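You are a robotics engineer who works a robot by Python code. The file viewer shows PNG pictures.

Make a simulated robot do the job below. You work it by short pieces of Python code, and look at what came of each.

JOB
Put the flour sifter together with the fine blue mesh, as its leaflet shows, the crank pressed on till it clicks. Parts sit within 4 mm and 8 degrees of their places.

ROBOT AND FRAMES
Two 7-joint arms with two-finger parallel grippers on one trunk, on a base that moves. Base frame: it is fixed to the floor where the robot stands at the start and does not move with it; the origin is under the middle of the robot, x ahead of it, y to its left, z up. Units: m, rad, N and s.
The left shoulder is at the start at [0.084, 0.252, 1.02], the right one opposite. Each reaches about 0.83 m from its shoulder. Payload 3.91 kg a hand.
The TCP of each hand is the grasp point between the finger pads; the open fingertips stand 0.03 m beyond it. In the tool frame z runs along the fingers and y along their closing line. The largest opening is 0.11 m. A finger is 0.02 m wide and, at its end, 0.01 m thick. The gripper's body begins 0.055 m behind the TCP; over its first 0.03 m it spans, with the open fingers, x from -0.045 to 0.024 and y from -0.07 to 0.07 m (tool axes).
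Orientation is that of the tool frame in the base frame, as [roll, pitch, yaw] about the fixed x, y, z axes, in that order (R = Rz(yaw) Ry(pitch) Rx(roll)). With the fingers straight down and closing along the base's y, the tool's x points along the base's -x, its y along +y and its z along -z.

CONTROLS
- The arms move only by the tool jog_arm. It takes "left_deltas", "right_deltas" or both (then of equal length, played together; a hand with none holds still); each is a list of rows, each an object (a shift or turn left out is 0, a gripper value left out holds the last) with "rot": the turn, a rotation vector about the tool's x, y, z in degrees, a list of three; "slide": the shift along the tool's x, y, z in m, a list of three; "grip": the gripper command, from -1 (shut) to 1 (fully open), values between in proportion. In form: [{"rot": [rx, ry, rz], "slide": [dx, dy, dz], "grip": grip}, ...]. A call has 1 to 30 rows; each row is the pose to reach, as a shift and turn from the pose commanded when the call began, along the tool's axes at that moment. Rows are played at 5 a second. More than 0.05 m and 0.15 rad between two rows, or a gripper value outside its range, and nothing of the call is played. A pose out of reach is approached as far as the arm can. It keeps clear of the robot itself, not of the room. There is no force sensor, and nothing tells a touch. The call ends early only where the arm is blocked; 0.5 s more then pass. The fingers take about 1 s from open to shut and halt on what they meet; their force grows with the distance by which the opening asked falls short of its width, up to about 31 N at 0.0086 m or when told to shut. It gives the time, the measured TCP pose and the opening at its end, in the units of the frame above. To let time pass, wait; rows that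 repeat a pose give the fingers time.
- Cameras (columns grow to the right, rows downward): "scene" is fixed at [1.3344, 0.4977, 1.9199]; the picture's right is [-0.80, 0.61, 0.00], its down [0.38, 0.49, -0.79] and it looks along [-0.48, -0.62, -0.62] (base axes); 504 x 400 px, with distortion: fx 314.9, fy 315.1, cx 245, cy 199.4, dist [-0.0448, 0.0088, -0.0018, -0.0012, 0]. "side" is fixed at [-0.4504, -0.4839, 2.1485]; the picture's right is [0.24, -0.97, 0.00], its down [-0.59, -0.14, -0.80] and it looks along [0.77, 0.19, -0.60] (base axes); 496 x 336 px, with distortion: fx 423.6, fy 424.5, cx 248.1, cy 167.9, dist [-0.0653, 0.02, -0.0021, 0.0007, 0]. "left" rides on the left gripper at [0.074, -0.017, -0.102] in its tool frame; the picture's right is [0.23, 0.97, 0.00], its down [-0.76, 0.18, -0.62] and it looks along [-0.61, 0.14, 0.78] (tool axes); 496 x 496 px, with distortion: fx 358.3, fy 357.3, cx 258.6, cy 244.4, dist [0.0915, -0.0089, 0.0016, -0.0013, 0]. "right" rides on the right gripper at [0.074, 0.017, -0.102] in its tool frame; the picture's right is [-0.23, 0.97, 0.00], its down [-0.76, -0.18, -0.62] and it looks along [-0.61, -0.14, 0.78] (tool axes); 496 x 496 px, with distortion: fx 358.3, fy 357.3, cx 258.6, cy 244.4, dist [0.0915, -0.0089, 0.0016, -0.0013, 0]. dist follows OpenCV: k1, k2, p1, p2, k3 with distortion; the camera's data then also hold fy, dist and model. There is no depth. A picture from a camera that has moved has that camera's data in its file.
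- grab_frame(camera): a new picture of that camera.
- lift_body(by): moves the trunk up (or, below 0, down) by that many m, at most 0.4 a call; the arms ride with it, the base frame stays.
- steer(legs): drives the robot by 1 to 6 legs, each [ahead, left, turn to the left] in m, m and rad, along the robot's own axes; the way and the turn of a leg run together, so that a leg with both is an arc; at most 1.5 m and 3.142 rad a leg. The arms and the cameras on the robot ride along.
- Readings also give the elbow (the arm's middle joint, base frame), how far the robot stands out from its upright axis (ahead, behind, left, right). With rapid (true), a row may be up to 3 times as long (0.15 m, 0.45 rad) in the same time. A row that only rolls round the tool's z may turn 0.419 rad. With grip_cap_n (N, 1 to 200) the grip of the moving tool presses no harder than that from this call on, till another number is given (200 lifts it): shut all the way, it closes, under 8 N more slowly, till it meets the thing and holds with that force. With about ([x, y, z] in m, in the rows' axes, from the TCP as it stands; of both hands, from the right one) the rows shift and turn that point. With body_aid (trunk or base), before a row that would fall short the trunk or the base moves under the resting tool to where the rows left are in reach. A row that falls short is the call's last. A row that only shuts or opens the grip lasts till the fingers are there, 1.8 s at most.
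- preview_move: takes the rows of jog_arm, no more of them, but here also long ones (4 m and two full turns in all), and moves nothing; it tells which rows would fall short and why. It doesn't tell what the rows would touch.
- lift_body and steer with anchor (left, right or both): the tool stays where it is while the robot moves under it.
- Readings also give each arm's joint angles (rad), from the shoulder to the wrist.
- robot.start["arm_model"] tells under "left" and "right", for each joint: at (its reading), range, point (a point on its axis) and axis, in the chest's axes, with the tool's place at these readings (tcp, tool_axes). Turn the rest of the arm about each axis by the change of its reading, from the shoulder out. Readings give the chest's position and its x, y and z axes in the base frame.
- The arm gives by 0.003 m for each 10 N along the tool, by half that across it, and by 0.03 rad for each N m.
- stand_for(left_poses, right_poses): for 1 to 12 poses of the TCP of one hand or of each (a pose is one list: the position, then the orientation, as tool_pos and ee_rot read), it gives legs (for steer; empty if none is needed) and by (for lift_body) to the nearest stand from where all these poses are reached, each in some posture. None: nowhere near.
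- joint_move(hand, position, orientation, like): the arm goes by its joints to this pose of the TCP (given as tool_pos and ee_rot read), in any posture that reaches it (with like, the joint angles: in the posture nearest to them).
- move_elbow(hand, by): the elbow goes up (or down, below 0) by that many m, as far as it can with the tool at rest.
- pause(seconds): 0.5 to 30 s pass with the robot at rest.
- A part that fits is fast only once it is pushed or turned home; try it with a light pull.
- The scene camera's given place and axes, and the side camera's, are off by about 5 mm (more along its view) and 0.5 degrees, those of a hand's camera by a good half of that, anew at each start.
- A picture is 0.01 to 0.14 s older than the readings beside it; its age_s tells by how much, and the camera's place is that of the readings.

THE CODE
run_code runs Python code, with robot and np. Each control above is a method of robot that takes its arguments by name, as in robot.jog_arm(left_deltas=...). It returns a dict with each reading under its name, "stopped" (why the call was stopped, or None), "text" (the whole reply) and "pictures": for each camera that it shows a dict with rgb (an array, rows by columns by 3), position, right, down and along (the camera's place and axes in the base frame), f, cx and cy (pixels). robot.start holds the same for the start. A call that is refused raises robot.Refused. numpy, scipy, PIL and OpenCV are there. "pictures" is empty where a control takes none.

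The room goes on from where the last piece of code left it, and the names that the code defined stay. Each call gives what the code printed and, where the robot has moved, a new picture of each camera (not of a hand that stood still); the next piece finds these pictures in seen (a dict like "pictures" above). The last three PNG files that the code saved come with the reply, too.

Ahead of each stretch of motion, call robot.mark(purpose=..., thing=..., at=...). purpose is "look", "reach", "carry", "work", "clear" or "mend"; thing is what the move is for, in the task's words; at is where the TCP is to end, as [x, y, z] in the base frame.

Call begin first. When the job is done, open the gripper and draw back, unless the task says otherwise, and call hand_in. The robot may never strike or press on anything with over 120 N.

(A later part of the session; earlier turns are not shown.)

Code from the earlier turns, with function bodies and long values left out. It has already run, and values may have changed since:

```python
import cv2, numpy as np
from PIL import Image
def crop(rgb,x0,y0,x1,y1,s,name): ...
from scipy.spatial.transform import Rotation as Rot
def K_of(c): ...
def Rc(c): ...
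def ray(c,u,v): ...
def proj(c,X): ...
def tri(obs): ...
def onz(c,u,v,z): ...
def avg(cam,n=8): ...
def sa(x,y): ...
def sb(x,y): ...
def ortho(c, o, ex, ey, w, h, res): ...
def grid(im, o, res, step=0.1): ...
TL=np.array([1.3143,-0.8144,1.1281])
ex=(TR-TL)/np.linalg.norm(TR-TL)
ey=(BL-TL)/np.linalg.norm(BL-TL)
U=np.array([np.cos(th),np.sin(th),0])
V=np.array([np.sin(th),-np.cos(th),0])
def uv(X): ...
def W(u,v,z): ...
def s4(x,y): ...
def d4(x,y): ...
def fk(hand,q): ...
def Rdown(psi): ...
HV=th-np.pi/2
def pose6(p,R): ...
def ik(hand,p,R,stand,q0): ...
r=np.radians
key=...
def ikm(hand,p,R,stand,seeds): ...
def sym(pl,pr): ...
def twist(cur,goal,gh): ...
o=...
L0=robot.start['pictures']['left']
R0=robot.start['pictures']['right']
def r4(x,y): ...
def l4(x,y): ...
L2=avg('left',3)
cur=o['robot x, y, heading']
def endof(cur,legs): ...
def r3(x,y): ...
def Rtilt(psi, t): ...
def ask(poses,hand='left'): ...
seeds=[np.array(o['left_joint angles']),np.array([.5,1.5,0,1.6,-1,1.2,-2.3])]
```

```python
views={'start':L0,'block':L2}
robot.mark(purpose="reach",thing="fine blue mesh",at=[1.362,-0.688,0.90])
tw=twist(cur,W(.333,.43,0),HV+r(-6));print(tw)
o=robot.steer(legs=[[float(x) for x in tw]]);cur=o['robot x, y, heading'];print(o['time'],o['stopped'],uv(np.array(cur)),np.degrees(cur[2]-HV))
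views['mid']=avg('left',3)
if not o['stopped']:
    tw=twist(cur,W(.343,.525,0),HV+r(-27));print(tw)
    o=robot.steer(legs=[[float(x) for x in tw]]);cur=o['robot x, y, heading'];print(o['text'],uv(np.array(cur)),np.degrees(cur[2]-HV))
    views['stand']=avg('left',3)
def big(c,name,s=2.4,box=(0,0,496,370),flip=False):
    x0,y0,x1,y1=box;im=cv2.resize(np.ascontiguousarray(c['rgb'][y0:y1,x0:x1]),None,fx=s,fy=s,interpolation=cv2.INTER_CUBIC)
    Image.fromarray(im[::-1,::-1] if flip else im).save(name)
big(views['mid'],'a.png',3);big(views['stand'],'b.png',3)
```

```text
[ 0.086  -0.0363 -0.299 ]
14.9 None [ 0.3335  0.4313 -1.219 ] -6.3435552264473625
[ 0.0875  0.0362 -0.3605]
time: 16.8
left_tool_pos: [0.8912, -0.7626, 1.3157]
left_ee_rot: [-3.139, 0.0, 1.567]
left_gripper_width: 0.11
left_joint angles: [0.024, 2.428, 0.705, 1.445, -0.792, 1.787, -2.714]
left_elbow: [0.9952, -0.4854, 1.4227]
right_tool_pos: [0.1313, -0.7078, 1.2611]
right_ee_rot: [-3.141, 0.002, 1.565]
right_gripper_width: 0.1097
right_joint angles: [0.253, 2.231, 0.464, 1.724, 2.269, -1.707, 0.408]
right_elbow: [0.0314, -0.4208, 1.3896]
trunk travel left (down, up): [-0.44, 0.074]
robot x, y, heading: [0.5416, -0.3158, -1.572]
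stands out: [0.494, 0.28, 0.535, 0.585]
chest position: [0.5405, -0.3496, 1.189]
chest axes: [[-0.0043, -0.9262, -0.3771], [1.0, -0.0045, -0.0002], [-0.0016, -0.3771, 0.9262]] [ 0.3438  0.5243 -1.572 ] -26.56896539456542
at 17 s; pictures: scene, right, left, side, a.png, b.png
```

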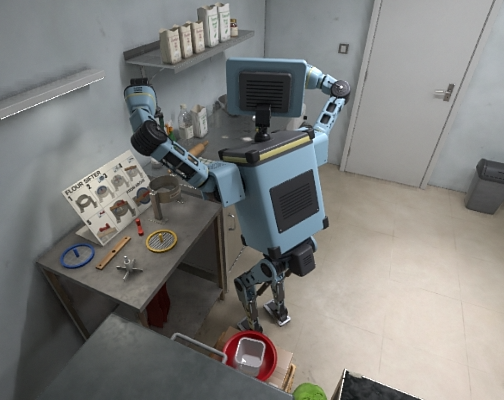

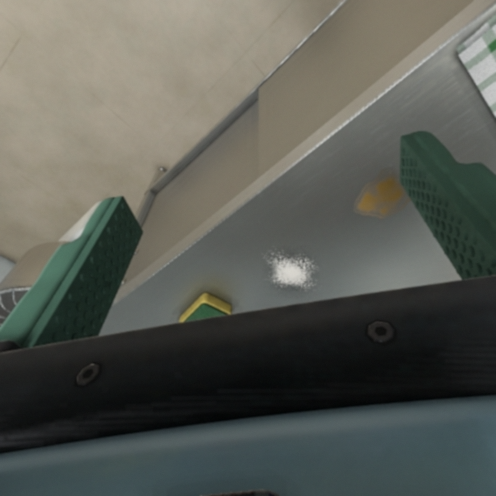

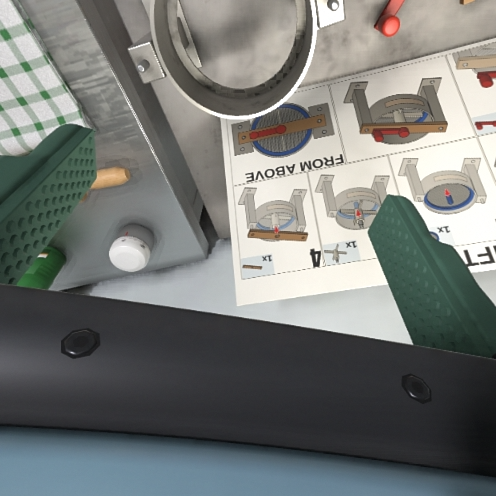

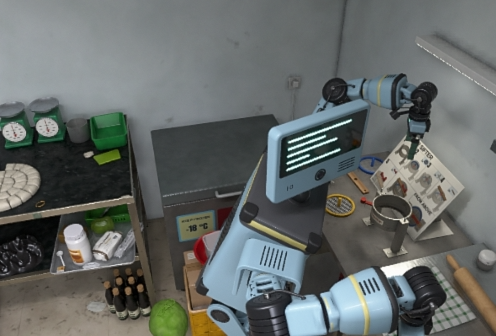

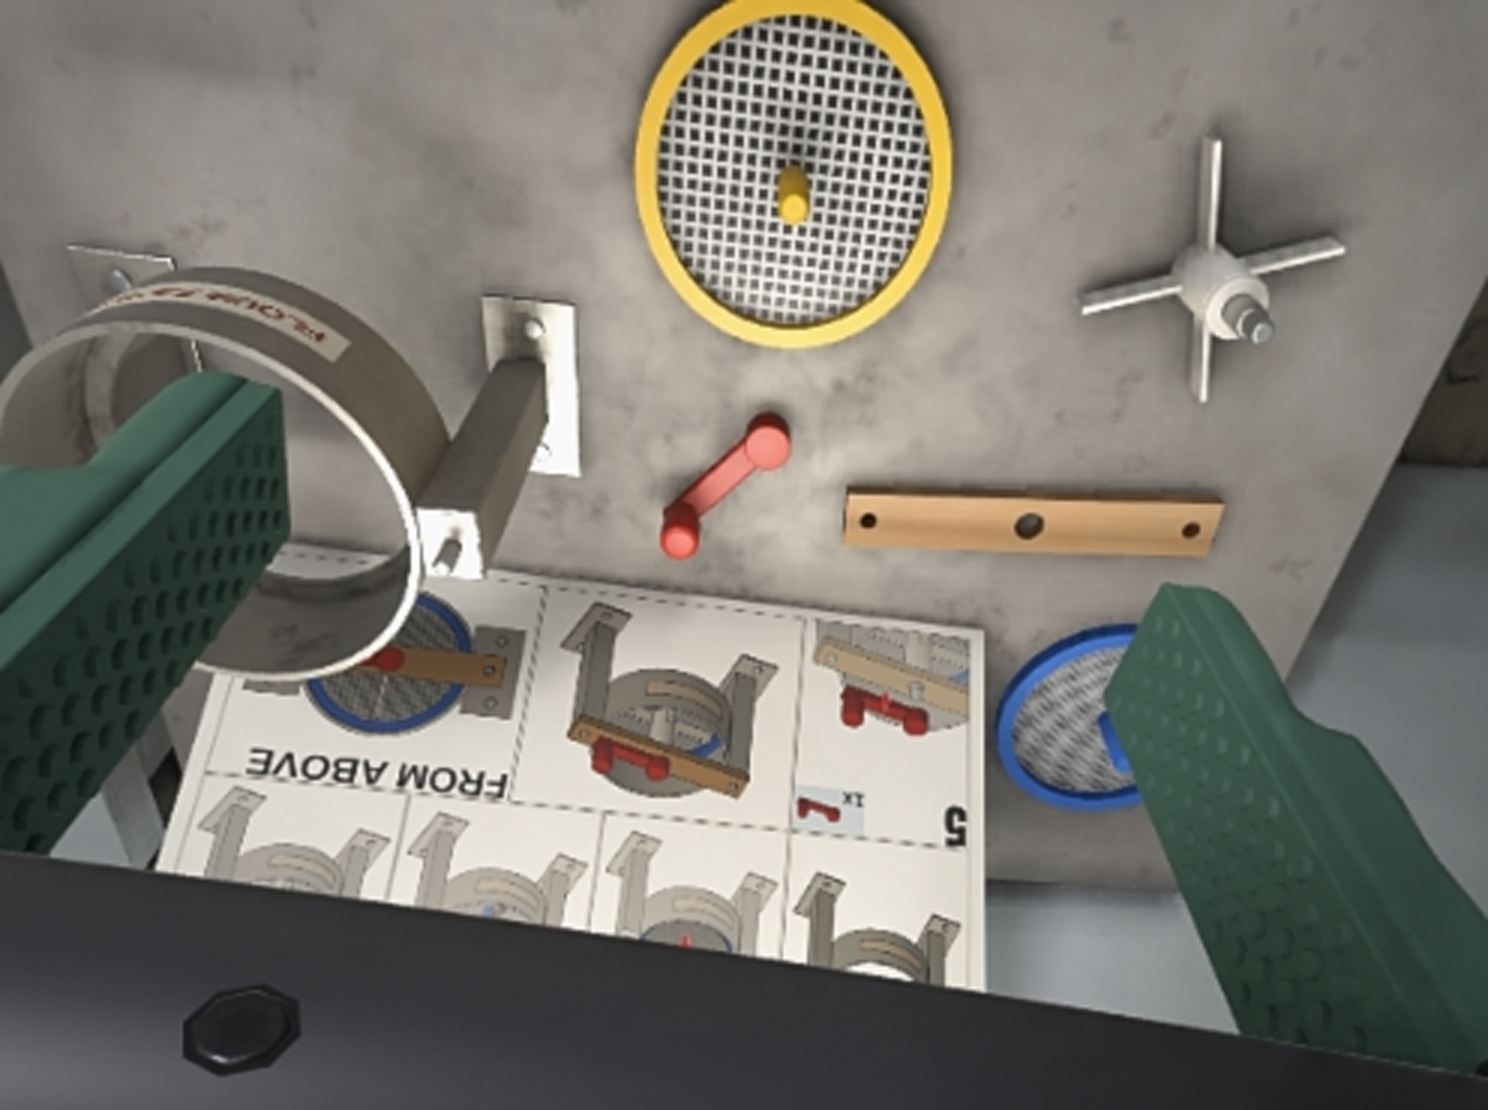

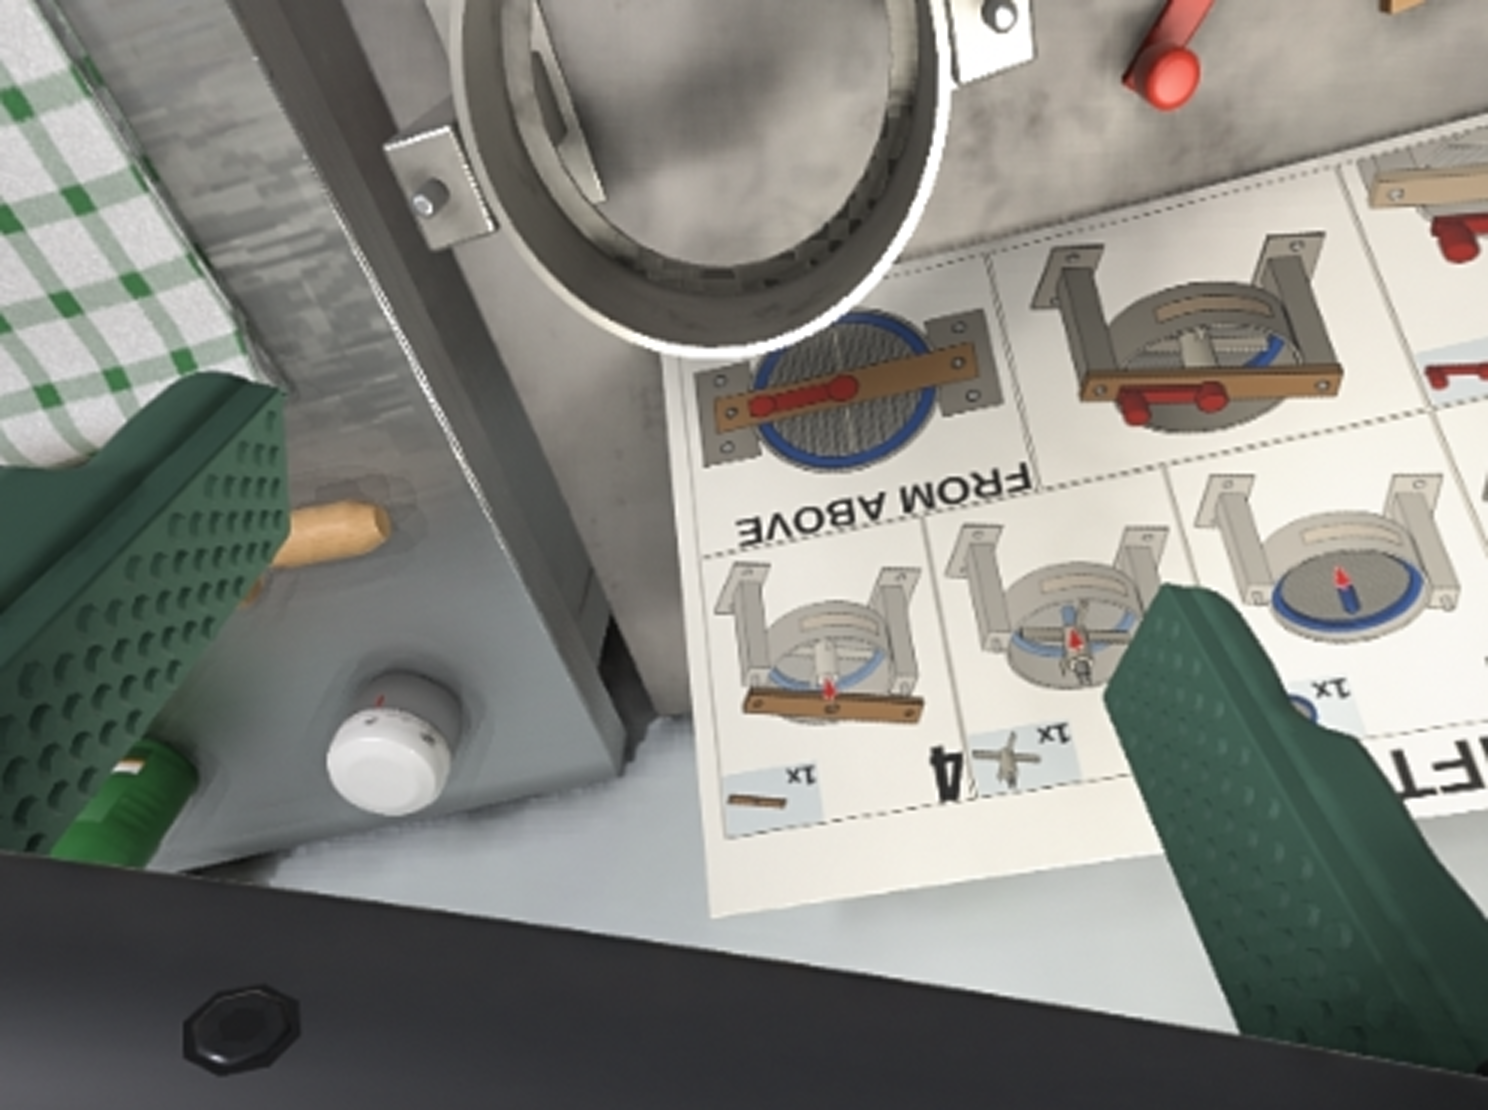

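```python
Image.fromarray(np.vstack([ortho(c,TL-.01*ex-.01*ey,ex,ey,.44,.32,.0004)[a:b] for c,a,b in ((views['stand'],80,800),(views['mid'],400,800))])).save('a.png')
def tiles(items,name,n=4,h=20,s=9):
    ims=[]
    for c,u_,v_,*rest in items:
        M=np.array([[s,0,(h-u_)*s],[0,s,(h-v_)*s]],float)
        im=cv2.warpAffine(np.ascontiguousarray(c['rgb']),M,(2*h*s,2*h*s),flags=cv2.INTER_CUBIC)
        for k in range(-h,h+1,5):
            cv2.line(im,((h+k)*s,0),((h+k)*s,6),(0,255,0),1);cv2.line(im,(0,(h+k)*s),(6,(h+k)*s),(0,255,0),1)
        cv2.drawMarker(im,(h*s,h*s),(0,255,0),cv2.MARKER_CROSS,9,1)
        cv2.putText(im,'%.1f,%.1f %s'%(u_,v_,rest[0] if rest else ''),(10,22),0,.5,(0,255,0),1);ims.append(im)
    while len(ims)%n: ims.append(np.zeros_like(ims[0]))
    Image.fromarray(np.vstack([np.hstack(ims[i:i+n]) for i in range(0,len(ims),n)])).save(name)
Vm,Vs,Vb=views['mid'],views['stand'],views['block']
tiles([(Vm,147.5,188.5,'pinL'),(Vs,333,5,'pinL'),(Vs,141,68,'pinR'),(Vm,255.5,148.5,'hub'),(Vb,102,205,'hub'),(Vm,226,180,'knob'),(Vs,389.5,26,'knob'),(Vb,68,226,'knob'),(Vm,419,110,'rotor'),(Vb,223.5,222,'rotor'),(Vm,264,69,'yel'),(Vb,102.5,152,'yel')],'b.png')
tiles([(Vm,289,173,'h2'),(Vm,342.5,174.7,'hm'),(Vm,396.5,176.3,'h1'),(Vb,131.5,231.5,'h2'),(Vb,179,243.5,'hm'),(Vb,224,255,'h1'),(Vb,201,310,'blue'),(Vm,373,250,'blue')],'c.png')
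```

```text
at 17 s; pictures: a.png, b.png, c.png
```

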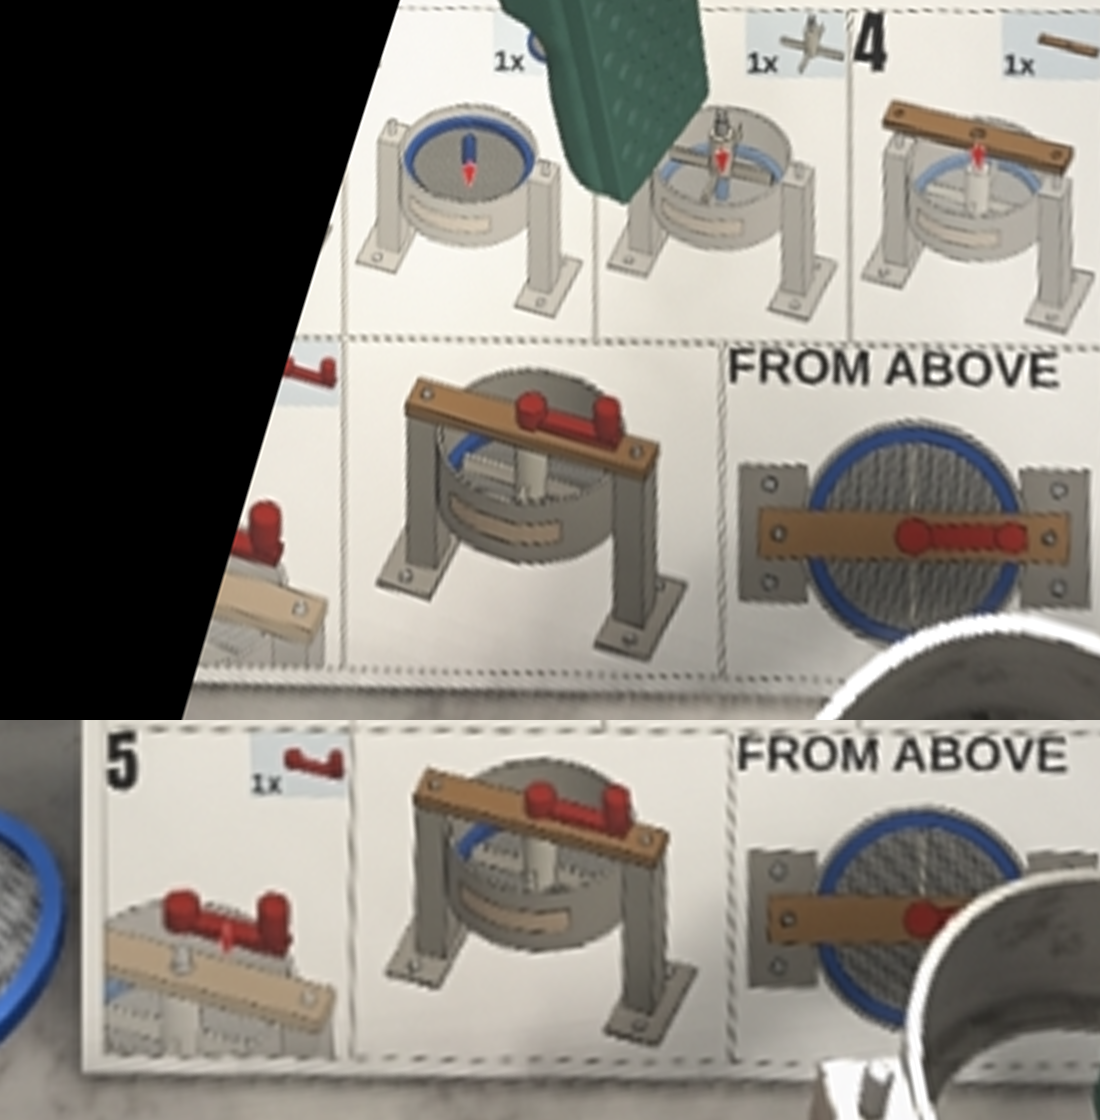

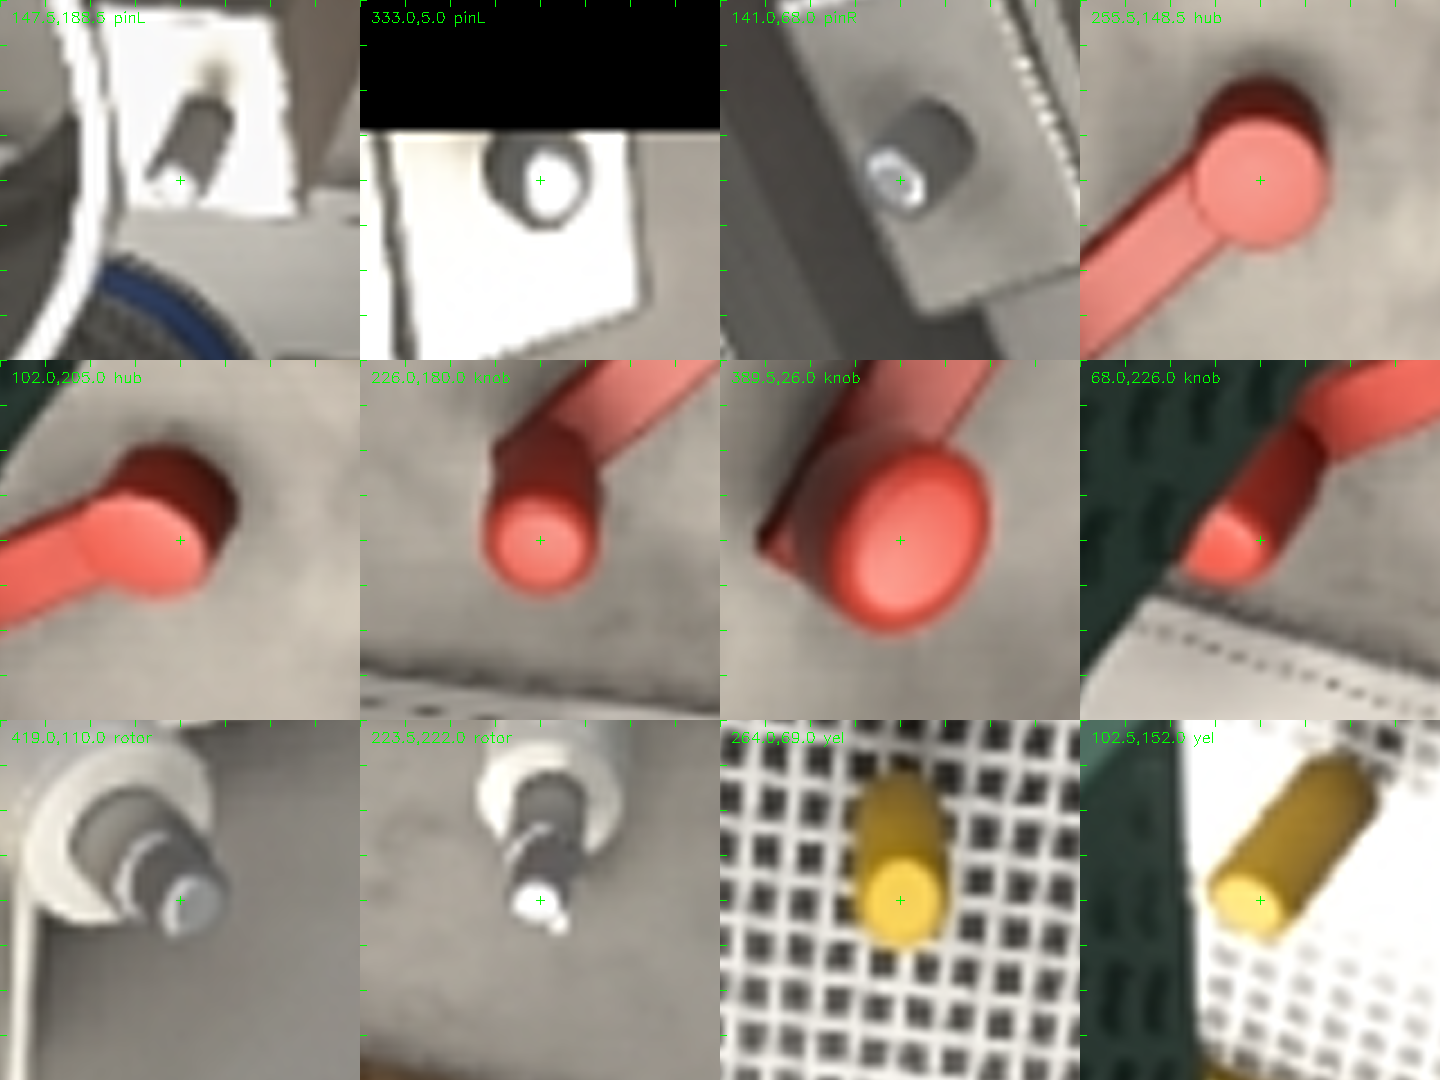

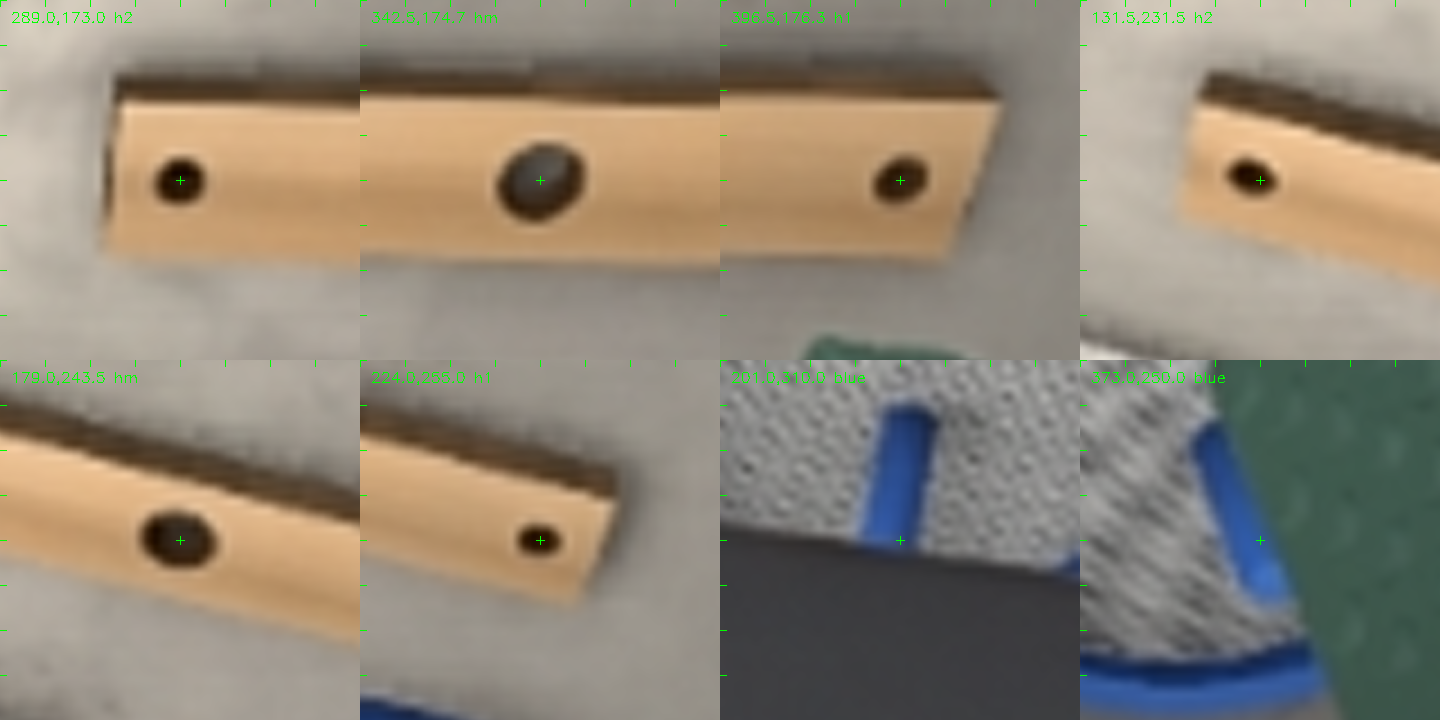

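```python
for k,c in views.items(): print(k,c['position'],c['right'],c['along'])
def Rof(o,h='left'): return Rot.from_euler('xyz',o[h+'_ee_rot']).as_matrix()
for oo,c in ((robot.start,L0),(o,Vs)):
    R_=Rof(oo);print(R_.T@(c['position']-np.array(oo['left_tool_pos'])),(R_.T@Rc(c)).T)
g=robot.grab_frame(camera='left');print(g['text'],g.keys())
OBS={'pinL':[('mid',146.8,189.0),('stand',334.3,5.3)],'pinR':[('stand',140.5,68.0)],'hub':[('mid',255.6,148.9),('block',98,205.7)],
'knob':[('mid',226.2,180.4),('stand',390.7,25.9),('block',64,226.6)],'rotor':[('mid',420.4,110.5),('block',223.2,222.2)],'yel':[('mid',264.3,69.3),('block',101.2,152.6)],
'h2':[('mid',289,173.1),('block',130.7,231.1)],'hm':[('mid',342.6,174.8),('block',178.8,243.4)],'h1':[('mid',396.6,176.3),('block',223.8,254.9)]}
for k,ob in OBS.items():
    if len(ob)>1:
        X,e=tri([(views[a],b,c) for a,b,c in ob]);print(k,uv(X),e)
```

```text
start [0.3718 0.3343 1.2588] [-0.2282  0.9736 -0.001 ] [ 0.6068  0.1415 -0.7821]
block [ 0.9736 -0.2359  1.418 ] [ 0.6372  0.7707 -0.0015] [ 0.4791 -0.3976 -0.7826]
mid [ 0.935  -0.4669  1.4186] [ 0.8343  0.5514 -0.0025] [ 0.3427 -0.522  -0.7811]
stand [ 0.8743 -0.6884  1.4182] [ 0.975   0.2221 -0.001 ] [ 0.1379 -0.6086 -0.7814]
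[ 0.0726 -0.0172 -0.1024] [[ 0.2276  0.9737  0.0006]
 [-0.7615  0.1784 -0.6232]
 [-0.6069  0.1414  0.7821]]
[ 0.0741 -0.0174 -0.1025] [[ 0.2258  0.9742 -0.0015]
 [-0.7611  0.1755 -0.6245]
 [-0.6081  0.1422  0.7811]]
taken dict_keys(['stopped', 'text', 'taken', 'pictures'])
pinL [0.5267 1.0561 1.0586] [0.0002, 0.0002]
hub [0.6505 1.0687 0.8841] [0.0007, 0.0007]
knob [0.6104 1.1141 0.9104] [0.0014, 0.0009, 0.0009]
rotor [0.8462 0.9647 0.9549] [0.0005, 0.0005]
yel [0.6479 0.9489 0.9139] [0.0009, 0.0009]
h2 [0.7109 1.1071 0.8769] [0.0006, 0.0006]
hm [0.7996 1.0995 0.8773] [0.0007, 0.0007]
h1 [0.8885 1.0925 0.8766] [0.0007, 0.0007]
at 17 s; pictures: none, as the robot has not moved
```

```python
from scipy.sparse import lil_matrix
def adj(c,he,dp=np.zeros(6)):
    # hand-eye correction he and this view's own correction dp, both in the camera's axes
    R_=Rc(c);c2=dict(c);c2['position']=np.array(c['position'])+R_@(he[:3]+dp[:3]);R2_=R_@Rot.from_rotvec(he[3:]+dp[3:]).as_matrix()
    c2['right'],c2['down'],c2['along']=R2_.T;return c2
def rect(c,uc,vc,z,half,res):
    # plan view about (uc,vc): up=+v, left=+u
    return ortho(c,W(uc+half,vc+half,z),-U,-V,2*half,2*half,res)
def unrect(px,py,uc,vc,z,half,res): return W(uc+half-px*res,vc+half-py*res,z)
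ims=[rect(c,.44,1.06,1.04,.12,.0003) for c in (Vm,Vs)]
Image.fromarray(np.hstack(ims)).save('a.png')
ims=[rect(c,.44,1.06,0.985,.12,.0003) for c in (Vm,Vs)]
Image.fromarray(np.hstack(ims)).save('b.png')
ims=[rect(c,.78,1.08,0.864,.24,.0006) for c in (Vm,Vb)]
Image.fromarray(np.hstack(ims)).save('c.png')
```

```text
at 17 s; pictures: a.png, b.png, c.png
```

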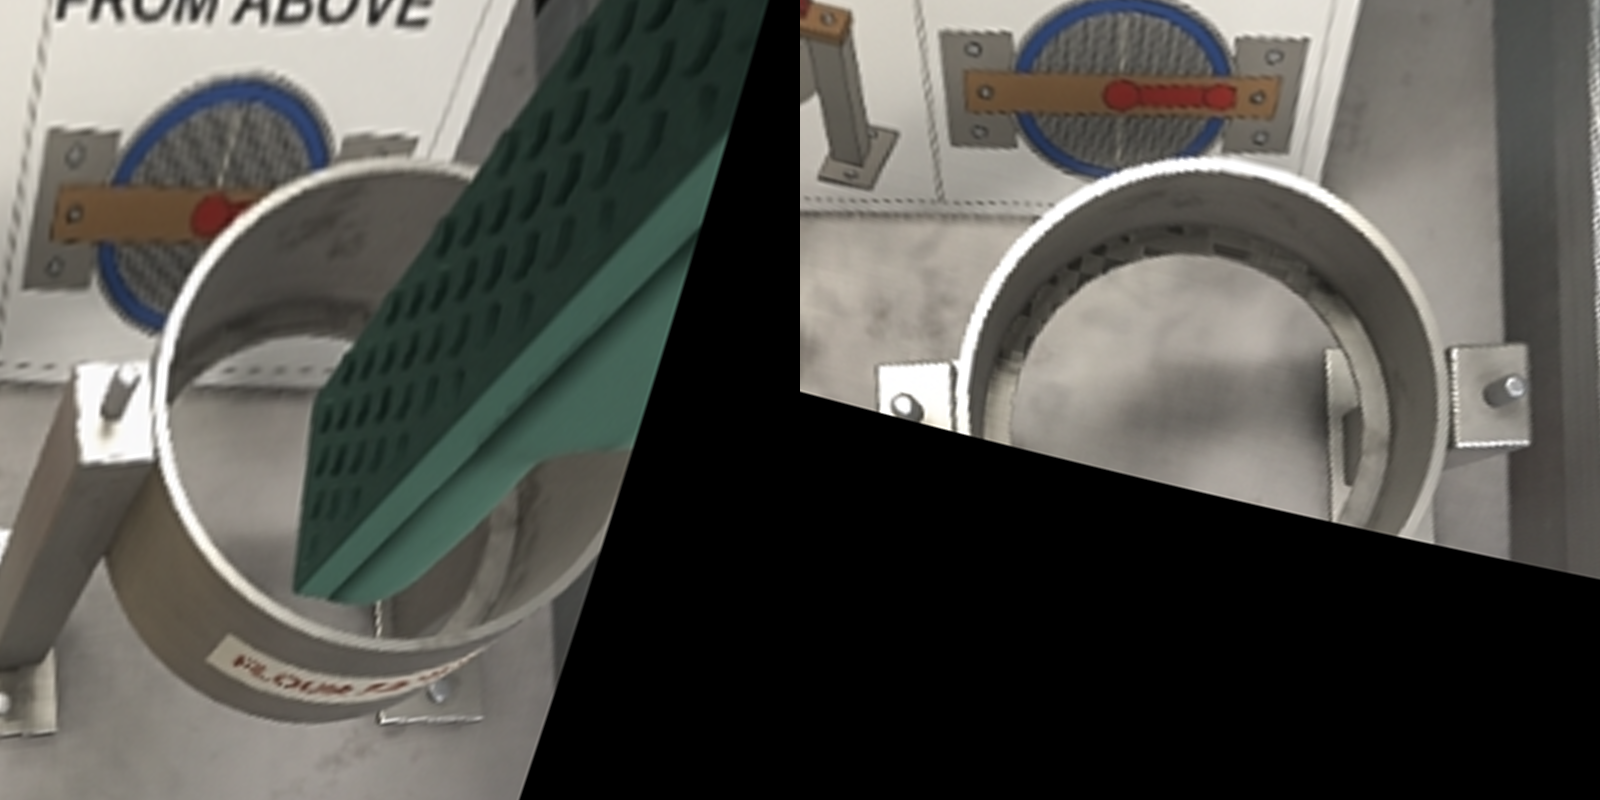

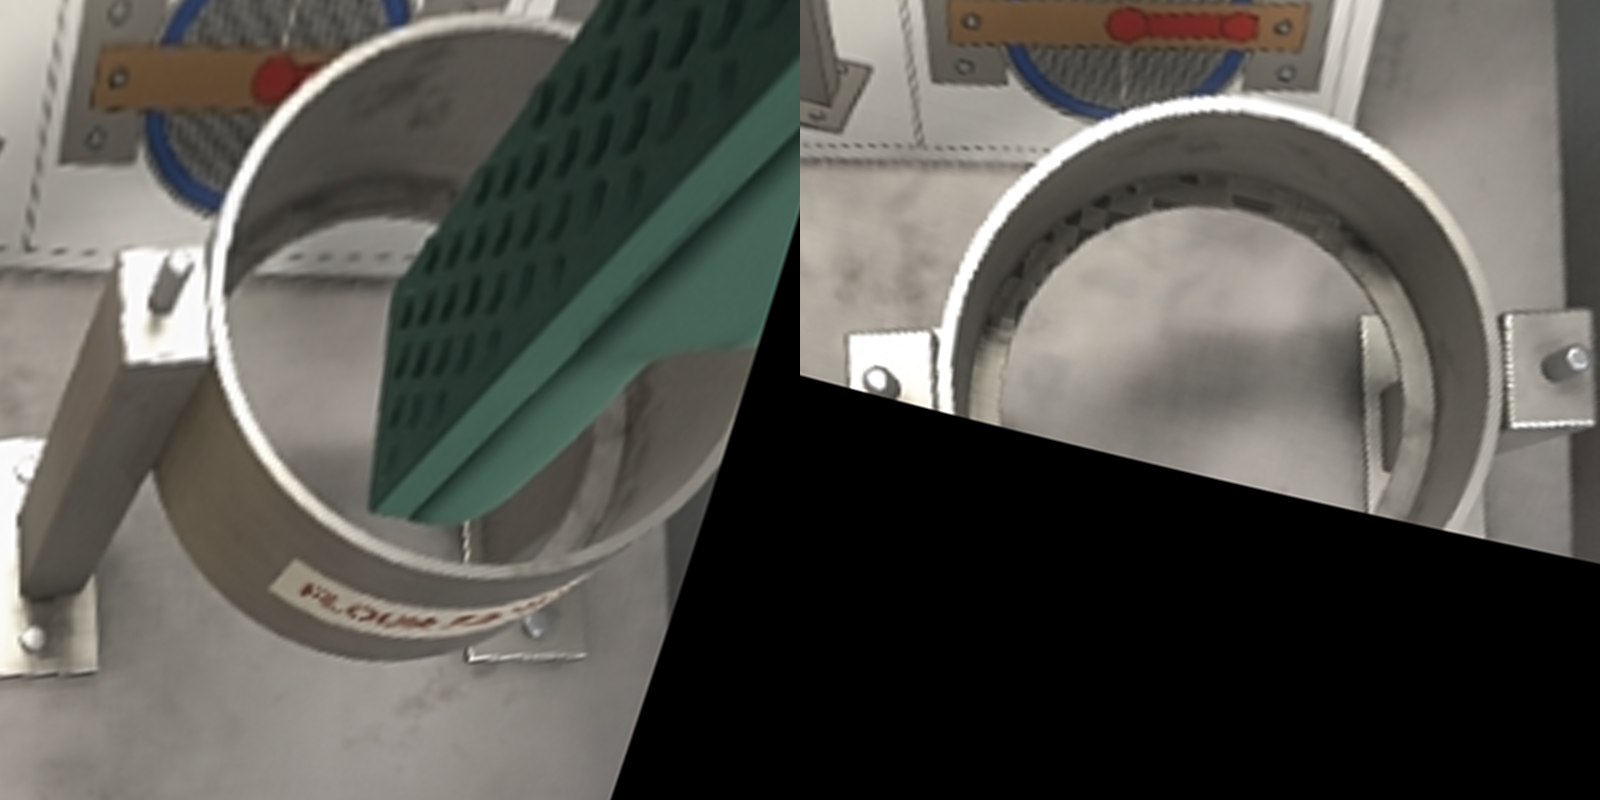

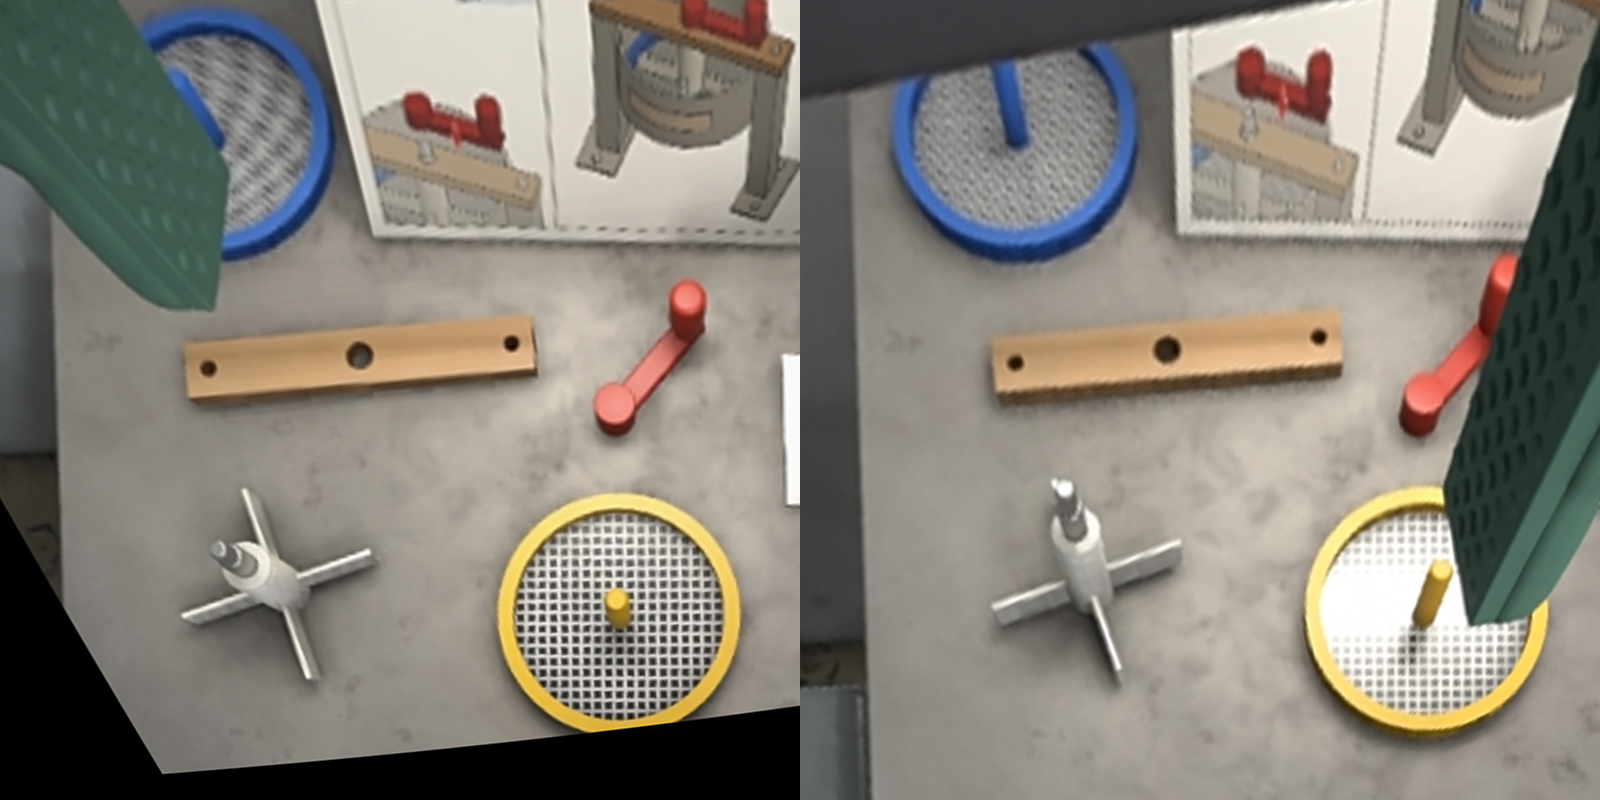

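```python
from scipy.interpolate import CubicSpline, PchipInterpolator
from scipy.spatial.transform import RotationSpline, Slerp
CMD={'p':np.array(o['left_tool_pos']),'R':Rdown(cur[2]),'g':1.0}
print(Rot.from_matrix(CMD['R'].T@Rof(o)).as_rotvec())
def gcmd(w): return float(np.clip(w/0.11*2-1,-1,1))
def plan(wps,v=0.04,w=0.12,nmin=2,ease=True):
    # wps: list of (pos,R,grip); smooth path from the commanded pose
    ps=np.array([CMD['p']]+[x[0] for x in wps]);Rs=Rot.from_matrix([CMD['R']]+[x[1] for x in wps]);gs=[CMD['g']]+[x[2] for x in wps]
    d=np.maximum(np.linalg.norm(np.diff(ps,axis=0),axis=1)/v,(Rs[:-1].inv()*Rs[1:]).magnitude()/w)+1e-6;t=np.r_[0,np.cumsum(d)]
    f=PchipInterpolator(t,ps);sl=Slerp(t,Rs);n=max(nmin,int(np.ceil(t[-1])))
    while True:
        s=np.arange(1,n+1)/n
        if ease: s=0.6*s+0.4*(3*s**2-2*s**3)
        tt=np.minimum(s*t[-1],t[-1]);P_=f(tt);R_=sl(tt)
        PP=np.vstack([ps[0],P_]);RR=Rot.concatenate([Rs[0],R_])
        if np.linalg.norm(np.diff(PP,axis=0),axis=1).max()<0.048 and (RR[:-1].inv()*RR[1:]).magnitude().max()<0.145: break
        n+=1
    return [(P_[i],R_[i].as_matrix(),float(np.interp(tt[i],t,gs))) for i in range(n)]
def rows(path): return [{'slide':[float(x) for x in CMD['R'].T@(p-CMD['p'])],'rot':[float(x) for x in Rot.from_matrix(CMD['R'].T@R_).as_rotvec(degrees=True)],'grip':g} for p,R_,g in path]
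def state(o):
    R_=Rof(o);p=np.array(o['left_tool_pos'])
    print('t',o['time'],'stopped',o['stopped'],'TCP uv',uv(p),'err mm',(uv(p-CMD['p'])*1000).round(1),'rot err deg',uv(Rot.from_matrix(R_@CMD['R'].T).as_rotvec(degrees=True)).round(2),'width',o['left_gripper_width'],'q',o['left_joint angles'],'elbow',uv(np.array(o['left_elbow'])).round(2),'chest z',o['chest position'][2])
def run(path,**kw):
    global o
    o=robot.jog_arm(left_deltas=rows(path),**kw);CMD['p'],CMD['R'],CMD['g']=path[-1]
    state(o)
    if o['stopped']: print(o['text'])
    return o
READ={}
def snap(name,n=3):
    views[name]=avg('left',n);READ[name]=(np.array(o['left_tool_pos']),Rof(o),CMD['p'].copy(),CMD['R'].copy(),o['left_gripper_width']);return views[name]
blue=W(.888,1.232,.908);Rg=Rtilt(HV+r(35),r(10))
w1=(W(.70,1.03,1.19),Rtilt(HV+r(12),r(4)),1.0);w2=(blue+[0,0,.085]-.015*V,Rg,gcmd(.08))
pth=plan([w1,w2,(blue,Rg,gcmd(.04))]);print(len(pth));print(robot.preview_move(left_deltas=rows(pth))['text'])
```

```text
[0.0026 0.     0.0026]
20
every row is in reach
at 17 s; pictures: scene, side
```

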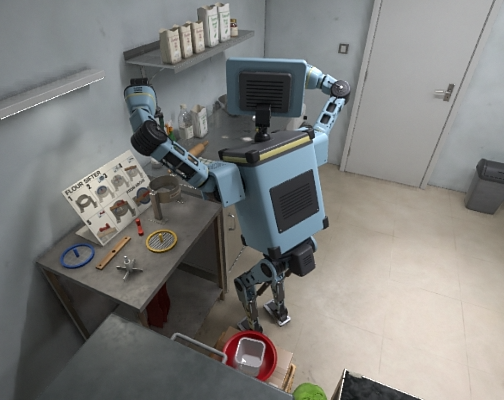

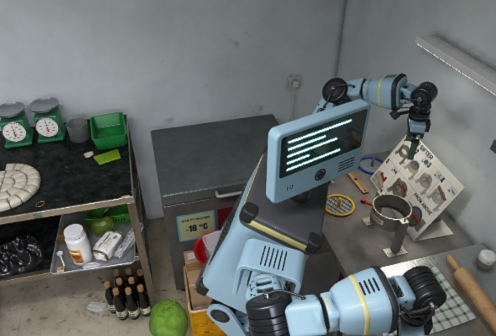

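```python
robot.mark(purpose="reach",thing="fine blue mesh",at=[float(x) for x in blue])
READ['stand']=(np.array(o['left_tool_pos']),Rof(o),CMD['p'].copy(),CMD['R'].copy(),.11)
w1=(W(.76,1.05,1.13),Rtilt(HV+r(18),r(5)),1.0)
run(plan([(W(.60,1.04,1.25),Rtilt(HV+r(-5),r(2)),1.0),w1]))
c=snap('a1');big(c,'a.png',3)
S3=avg('scene',3);D3=avg('side',3)
pp=proj(S3,CMD['p']+[0,0,.08])[0].astype(int);pq=proj(D3,CMD['p']+[0,0,.08])[0].astype(int)
Image.fromarray(np.hstack([cv2.resize(np.ascontiguousarray(cc['rgb'][p_[1]-50:p_[1]+50,p_[0]-50:p_[0]+50]),None,fx=7,fy=7,interpolation=cv2.INTER_CUBIC) for cc,p_ in ((S3,pp),(D3,pq))])).save('b.png')
```

```text
t 19.3 stopped None TCP uv [0.7604 1.0496 1.1291] err mm [ 0.4 -0.4 -0.9] rot err deg [-0.05 -0.2  -0.1 ] width 0.11 q [1.169, 2.086, -0.717, 1.857, -1.243, 1.524, -2.424] elbow [0.85 0.74 1.3 ] chest z 1.1873
at 19 s; pictures: scene, left, side, a.png, b.png
```

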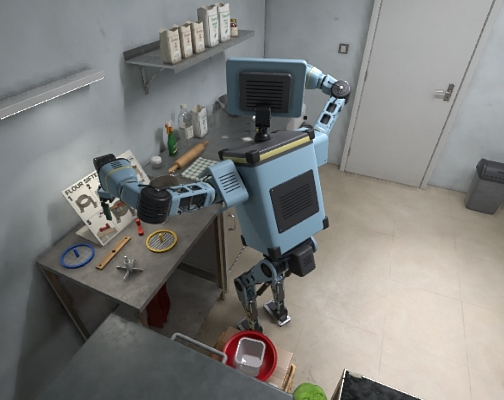

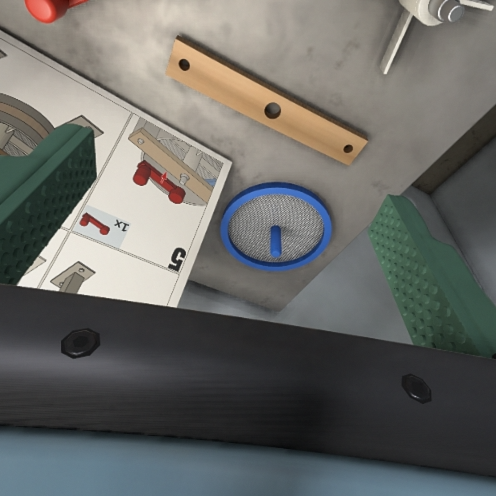

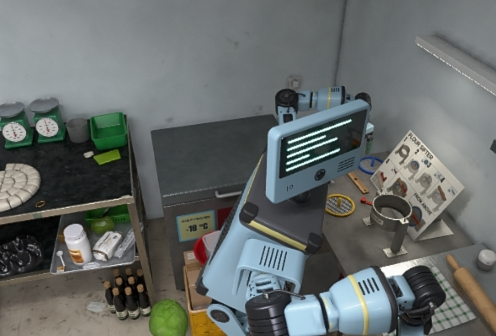

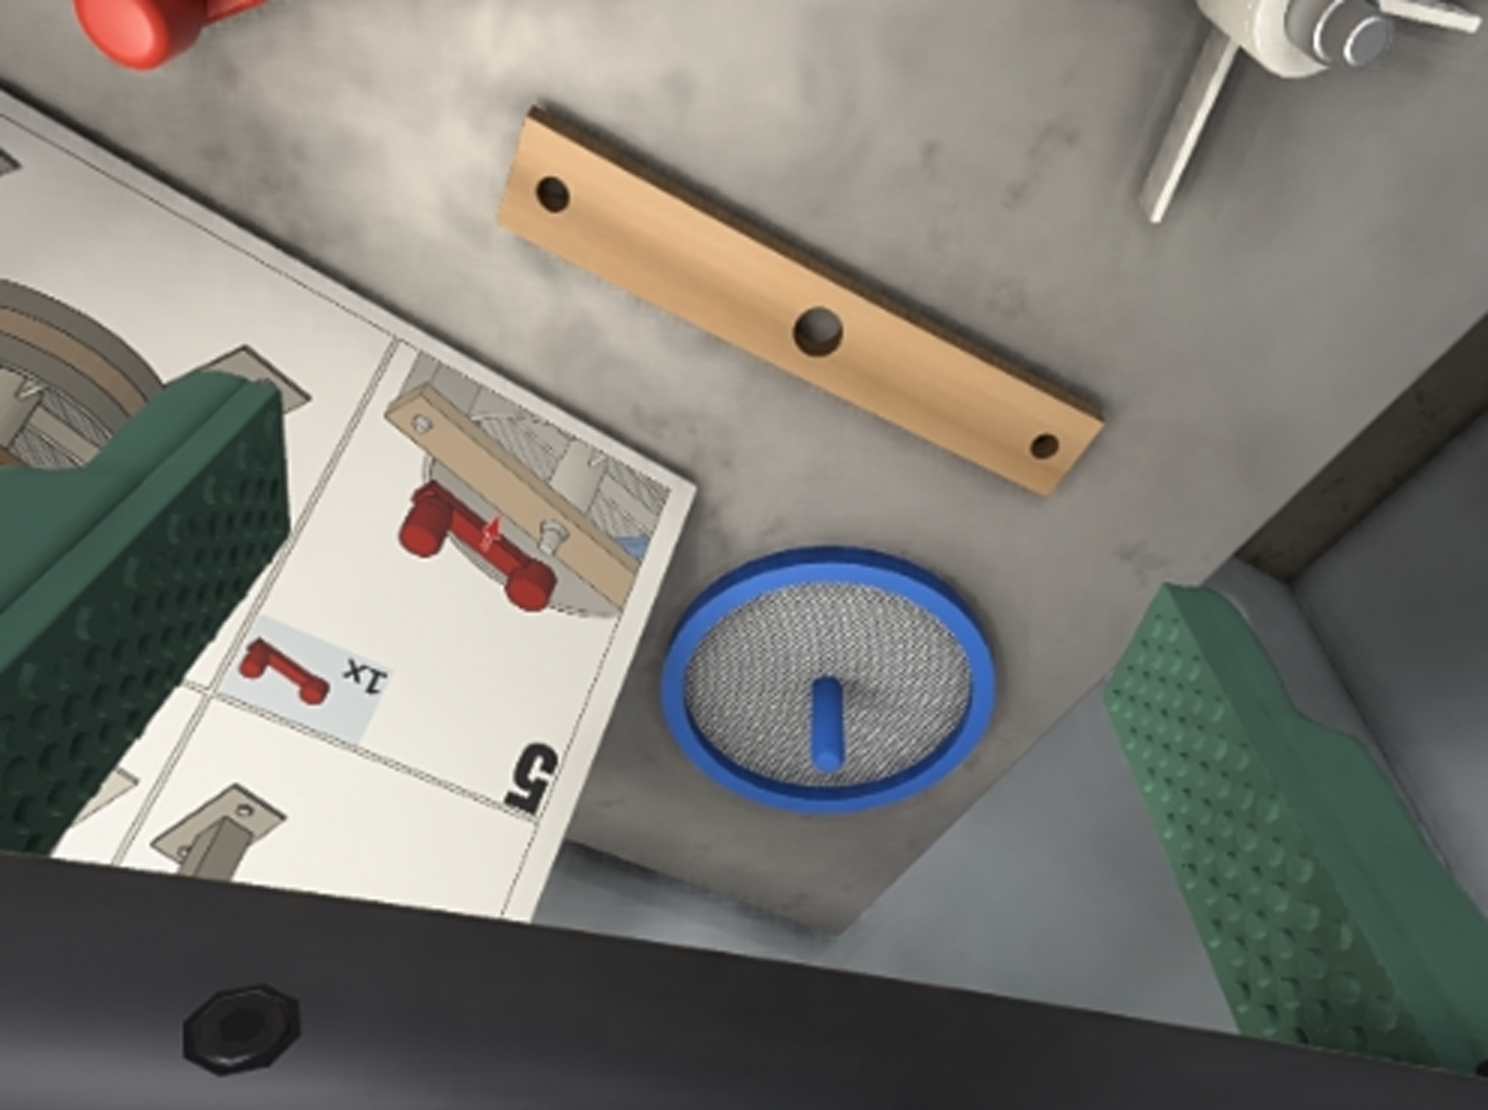

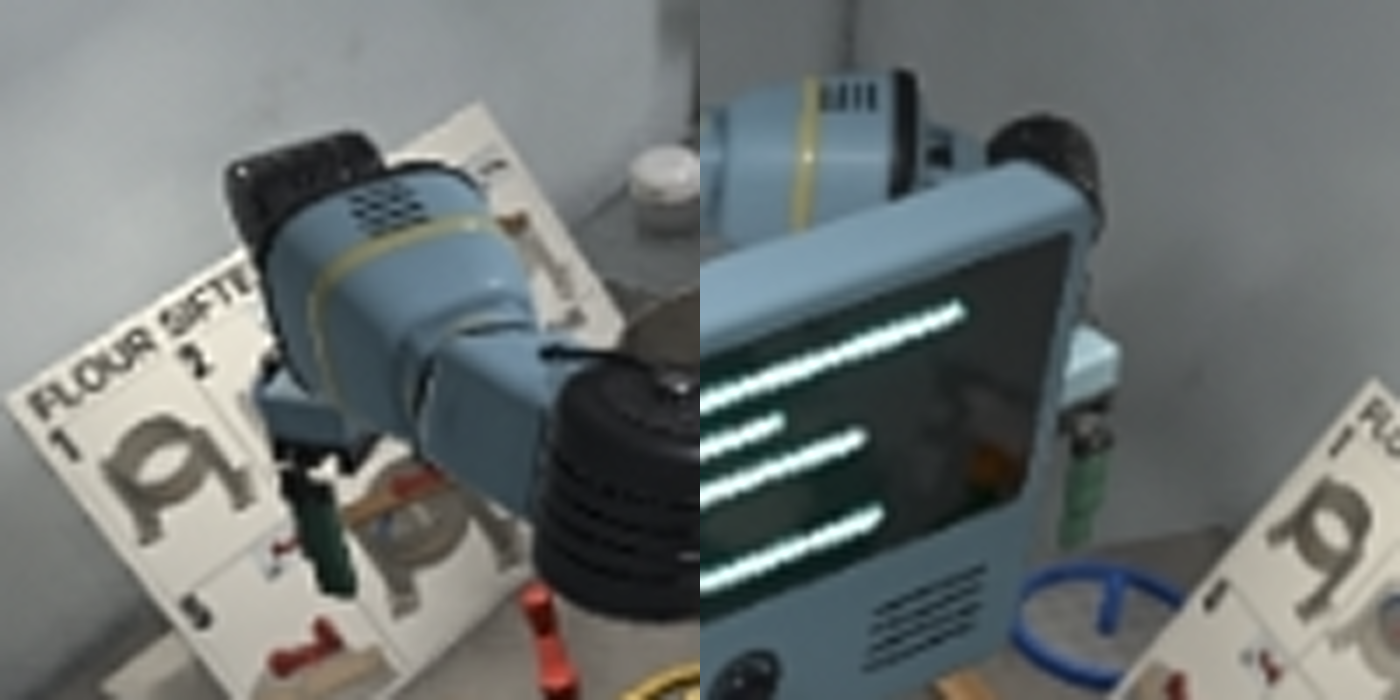

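```python
from scipy.ndimage import map_coordinates, gaussian_filter1d
def blob(c,u_,v_,rad,f=lambda im:-(im[...,0]-im[...,2])):
    im=f(c['rgb'].astype(float))
    for it in range(3):
        yy,xx=np.mgrid[int(v_-rad-3):int(v_+rad+4),int(u_-rad-3):int(u_+rad+4)];d=np.hypot(xx-u_,yy-v_);w=im[yy,xx]
        bg=np.median(w[(d>rad)&(d<rad+2)]);pk=np.percentile(w[d<rad*.6],30);ww=np.clip(((w-bg)/(pk-bg)-.25)/.5,0,1)*(d<rad)
        u_,v_=(ww*xx).sum()/ww.sum(),(ww*yy).sum()/ww.sum()
    return float(u_),float(v_)
red=lambda im:-im[...,0]
for k,p,rad in [('h2',(184,64.5),8),('hm',(272.5,110.3),11),('h1',(347.8,148.3),6.5)]:
    b=blob(views['a1'],*p,rad,f=(red if k!='hm' else (lambda im:-(im[...,0]-im[...,2]))));print(k,b);OBS[k].append(('a1',*b))
A1=views['a1']
tiles([(A1,*OBS['h2'][-1][1:]),(A1,*OBS['hm'][-1][1:]),(A1,*OBS['h1'][-1][1:]),(A1,454,14),(A1,275.7,253),(A1,231.5,161.5),(Vm,328,210),(Vb,166,265),(Vb,338.5,139.5),(A1,385,73),(Vm,401,133),(Vs,237,305)],'a.png')
```

```text
h2 (183.79600844367687, 64.39365444892216)
hm (272.2234769007744, 110.07011788044103)
h1 (347.726922528178, 148.39078327864175)
at 19 s; pictures: a.png
```

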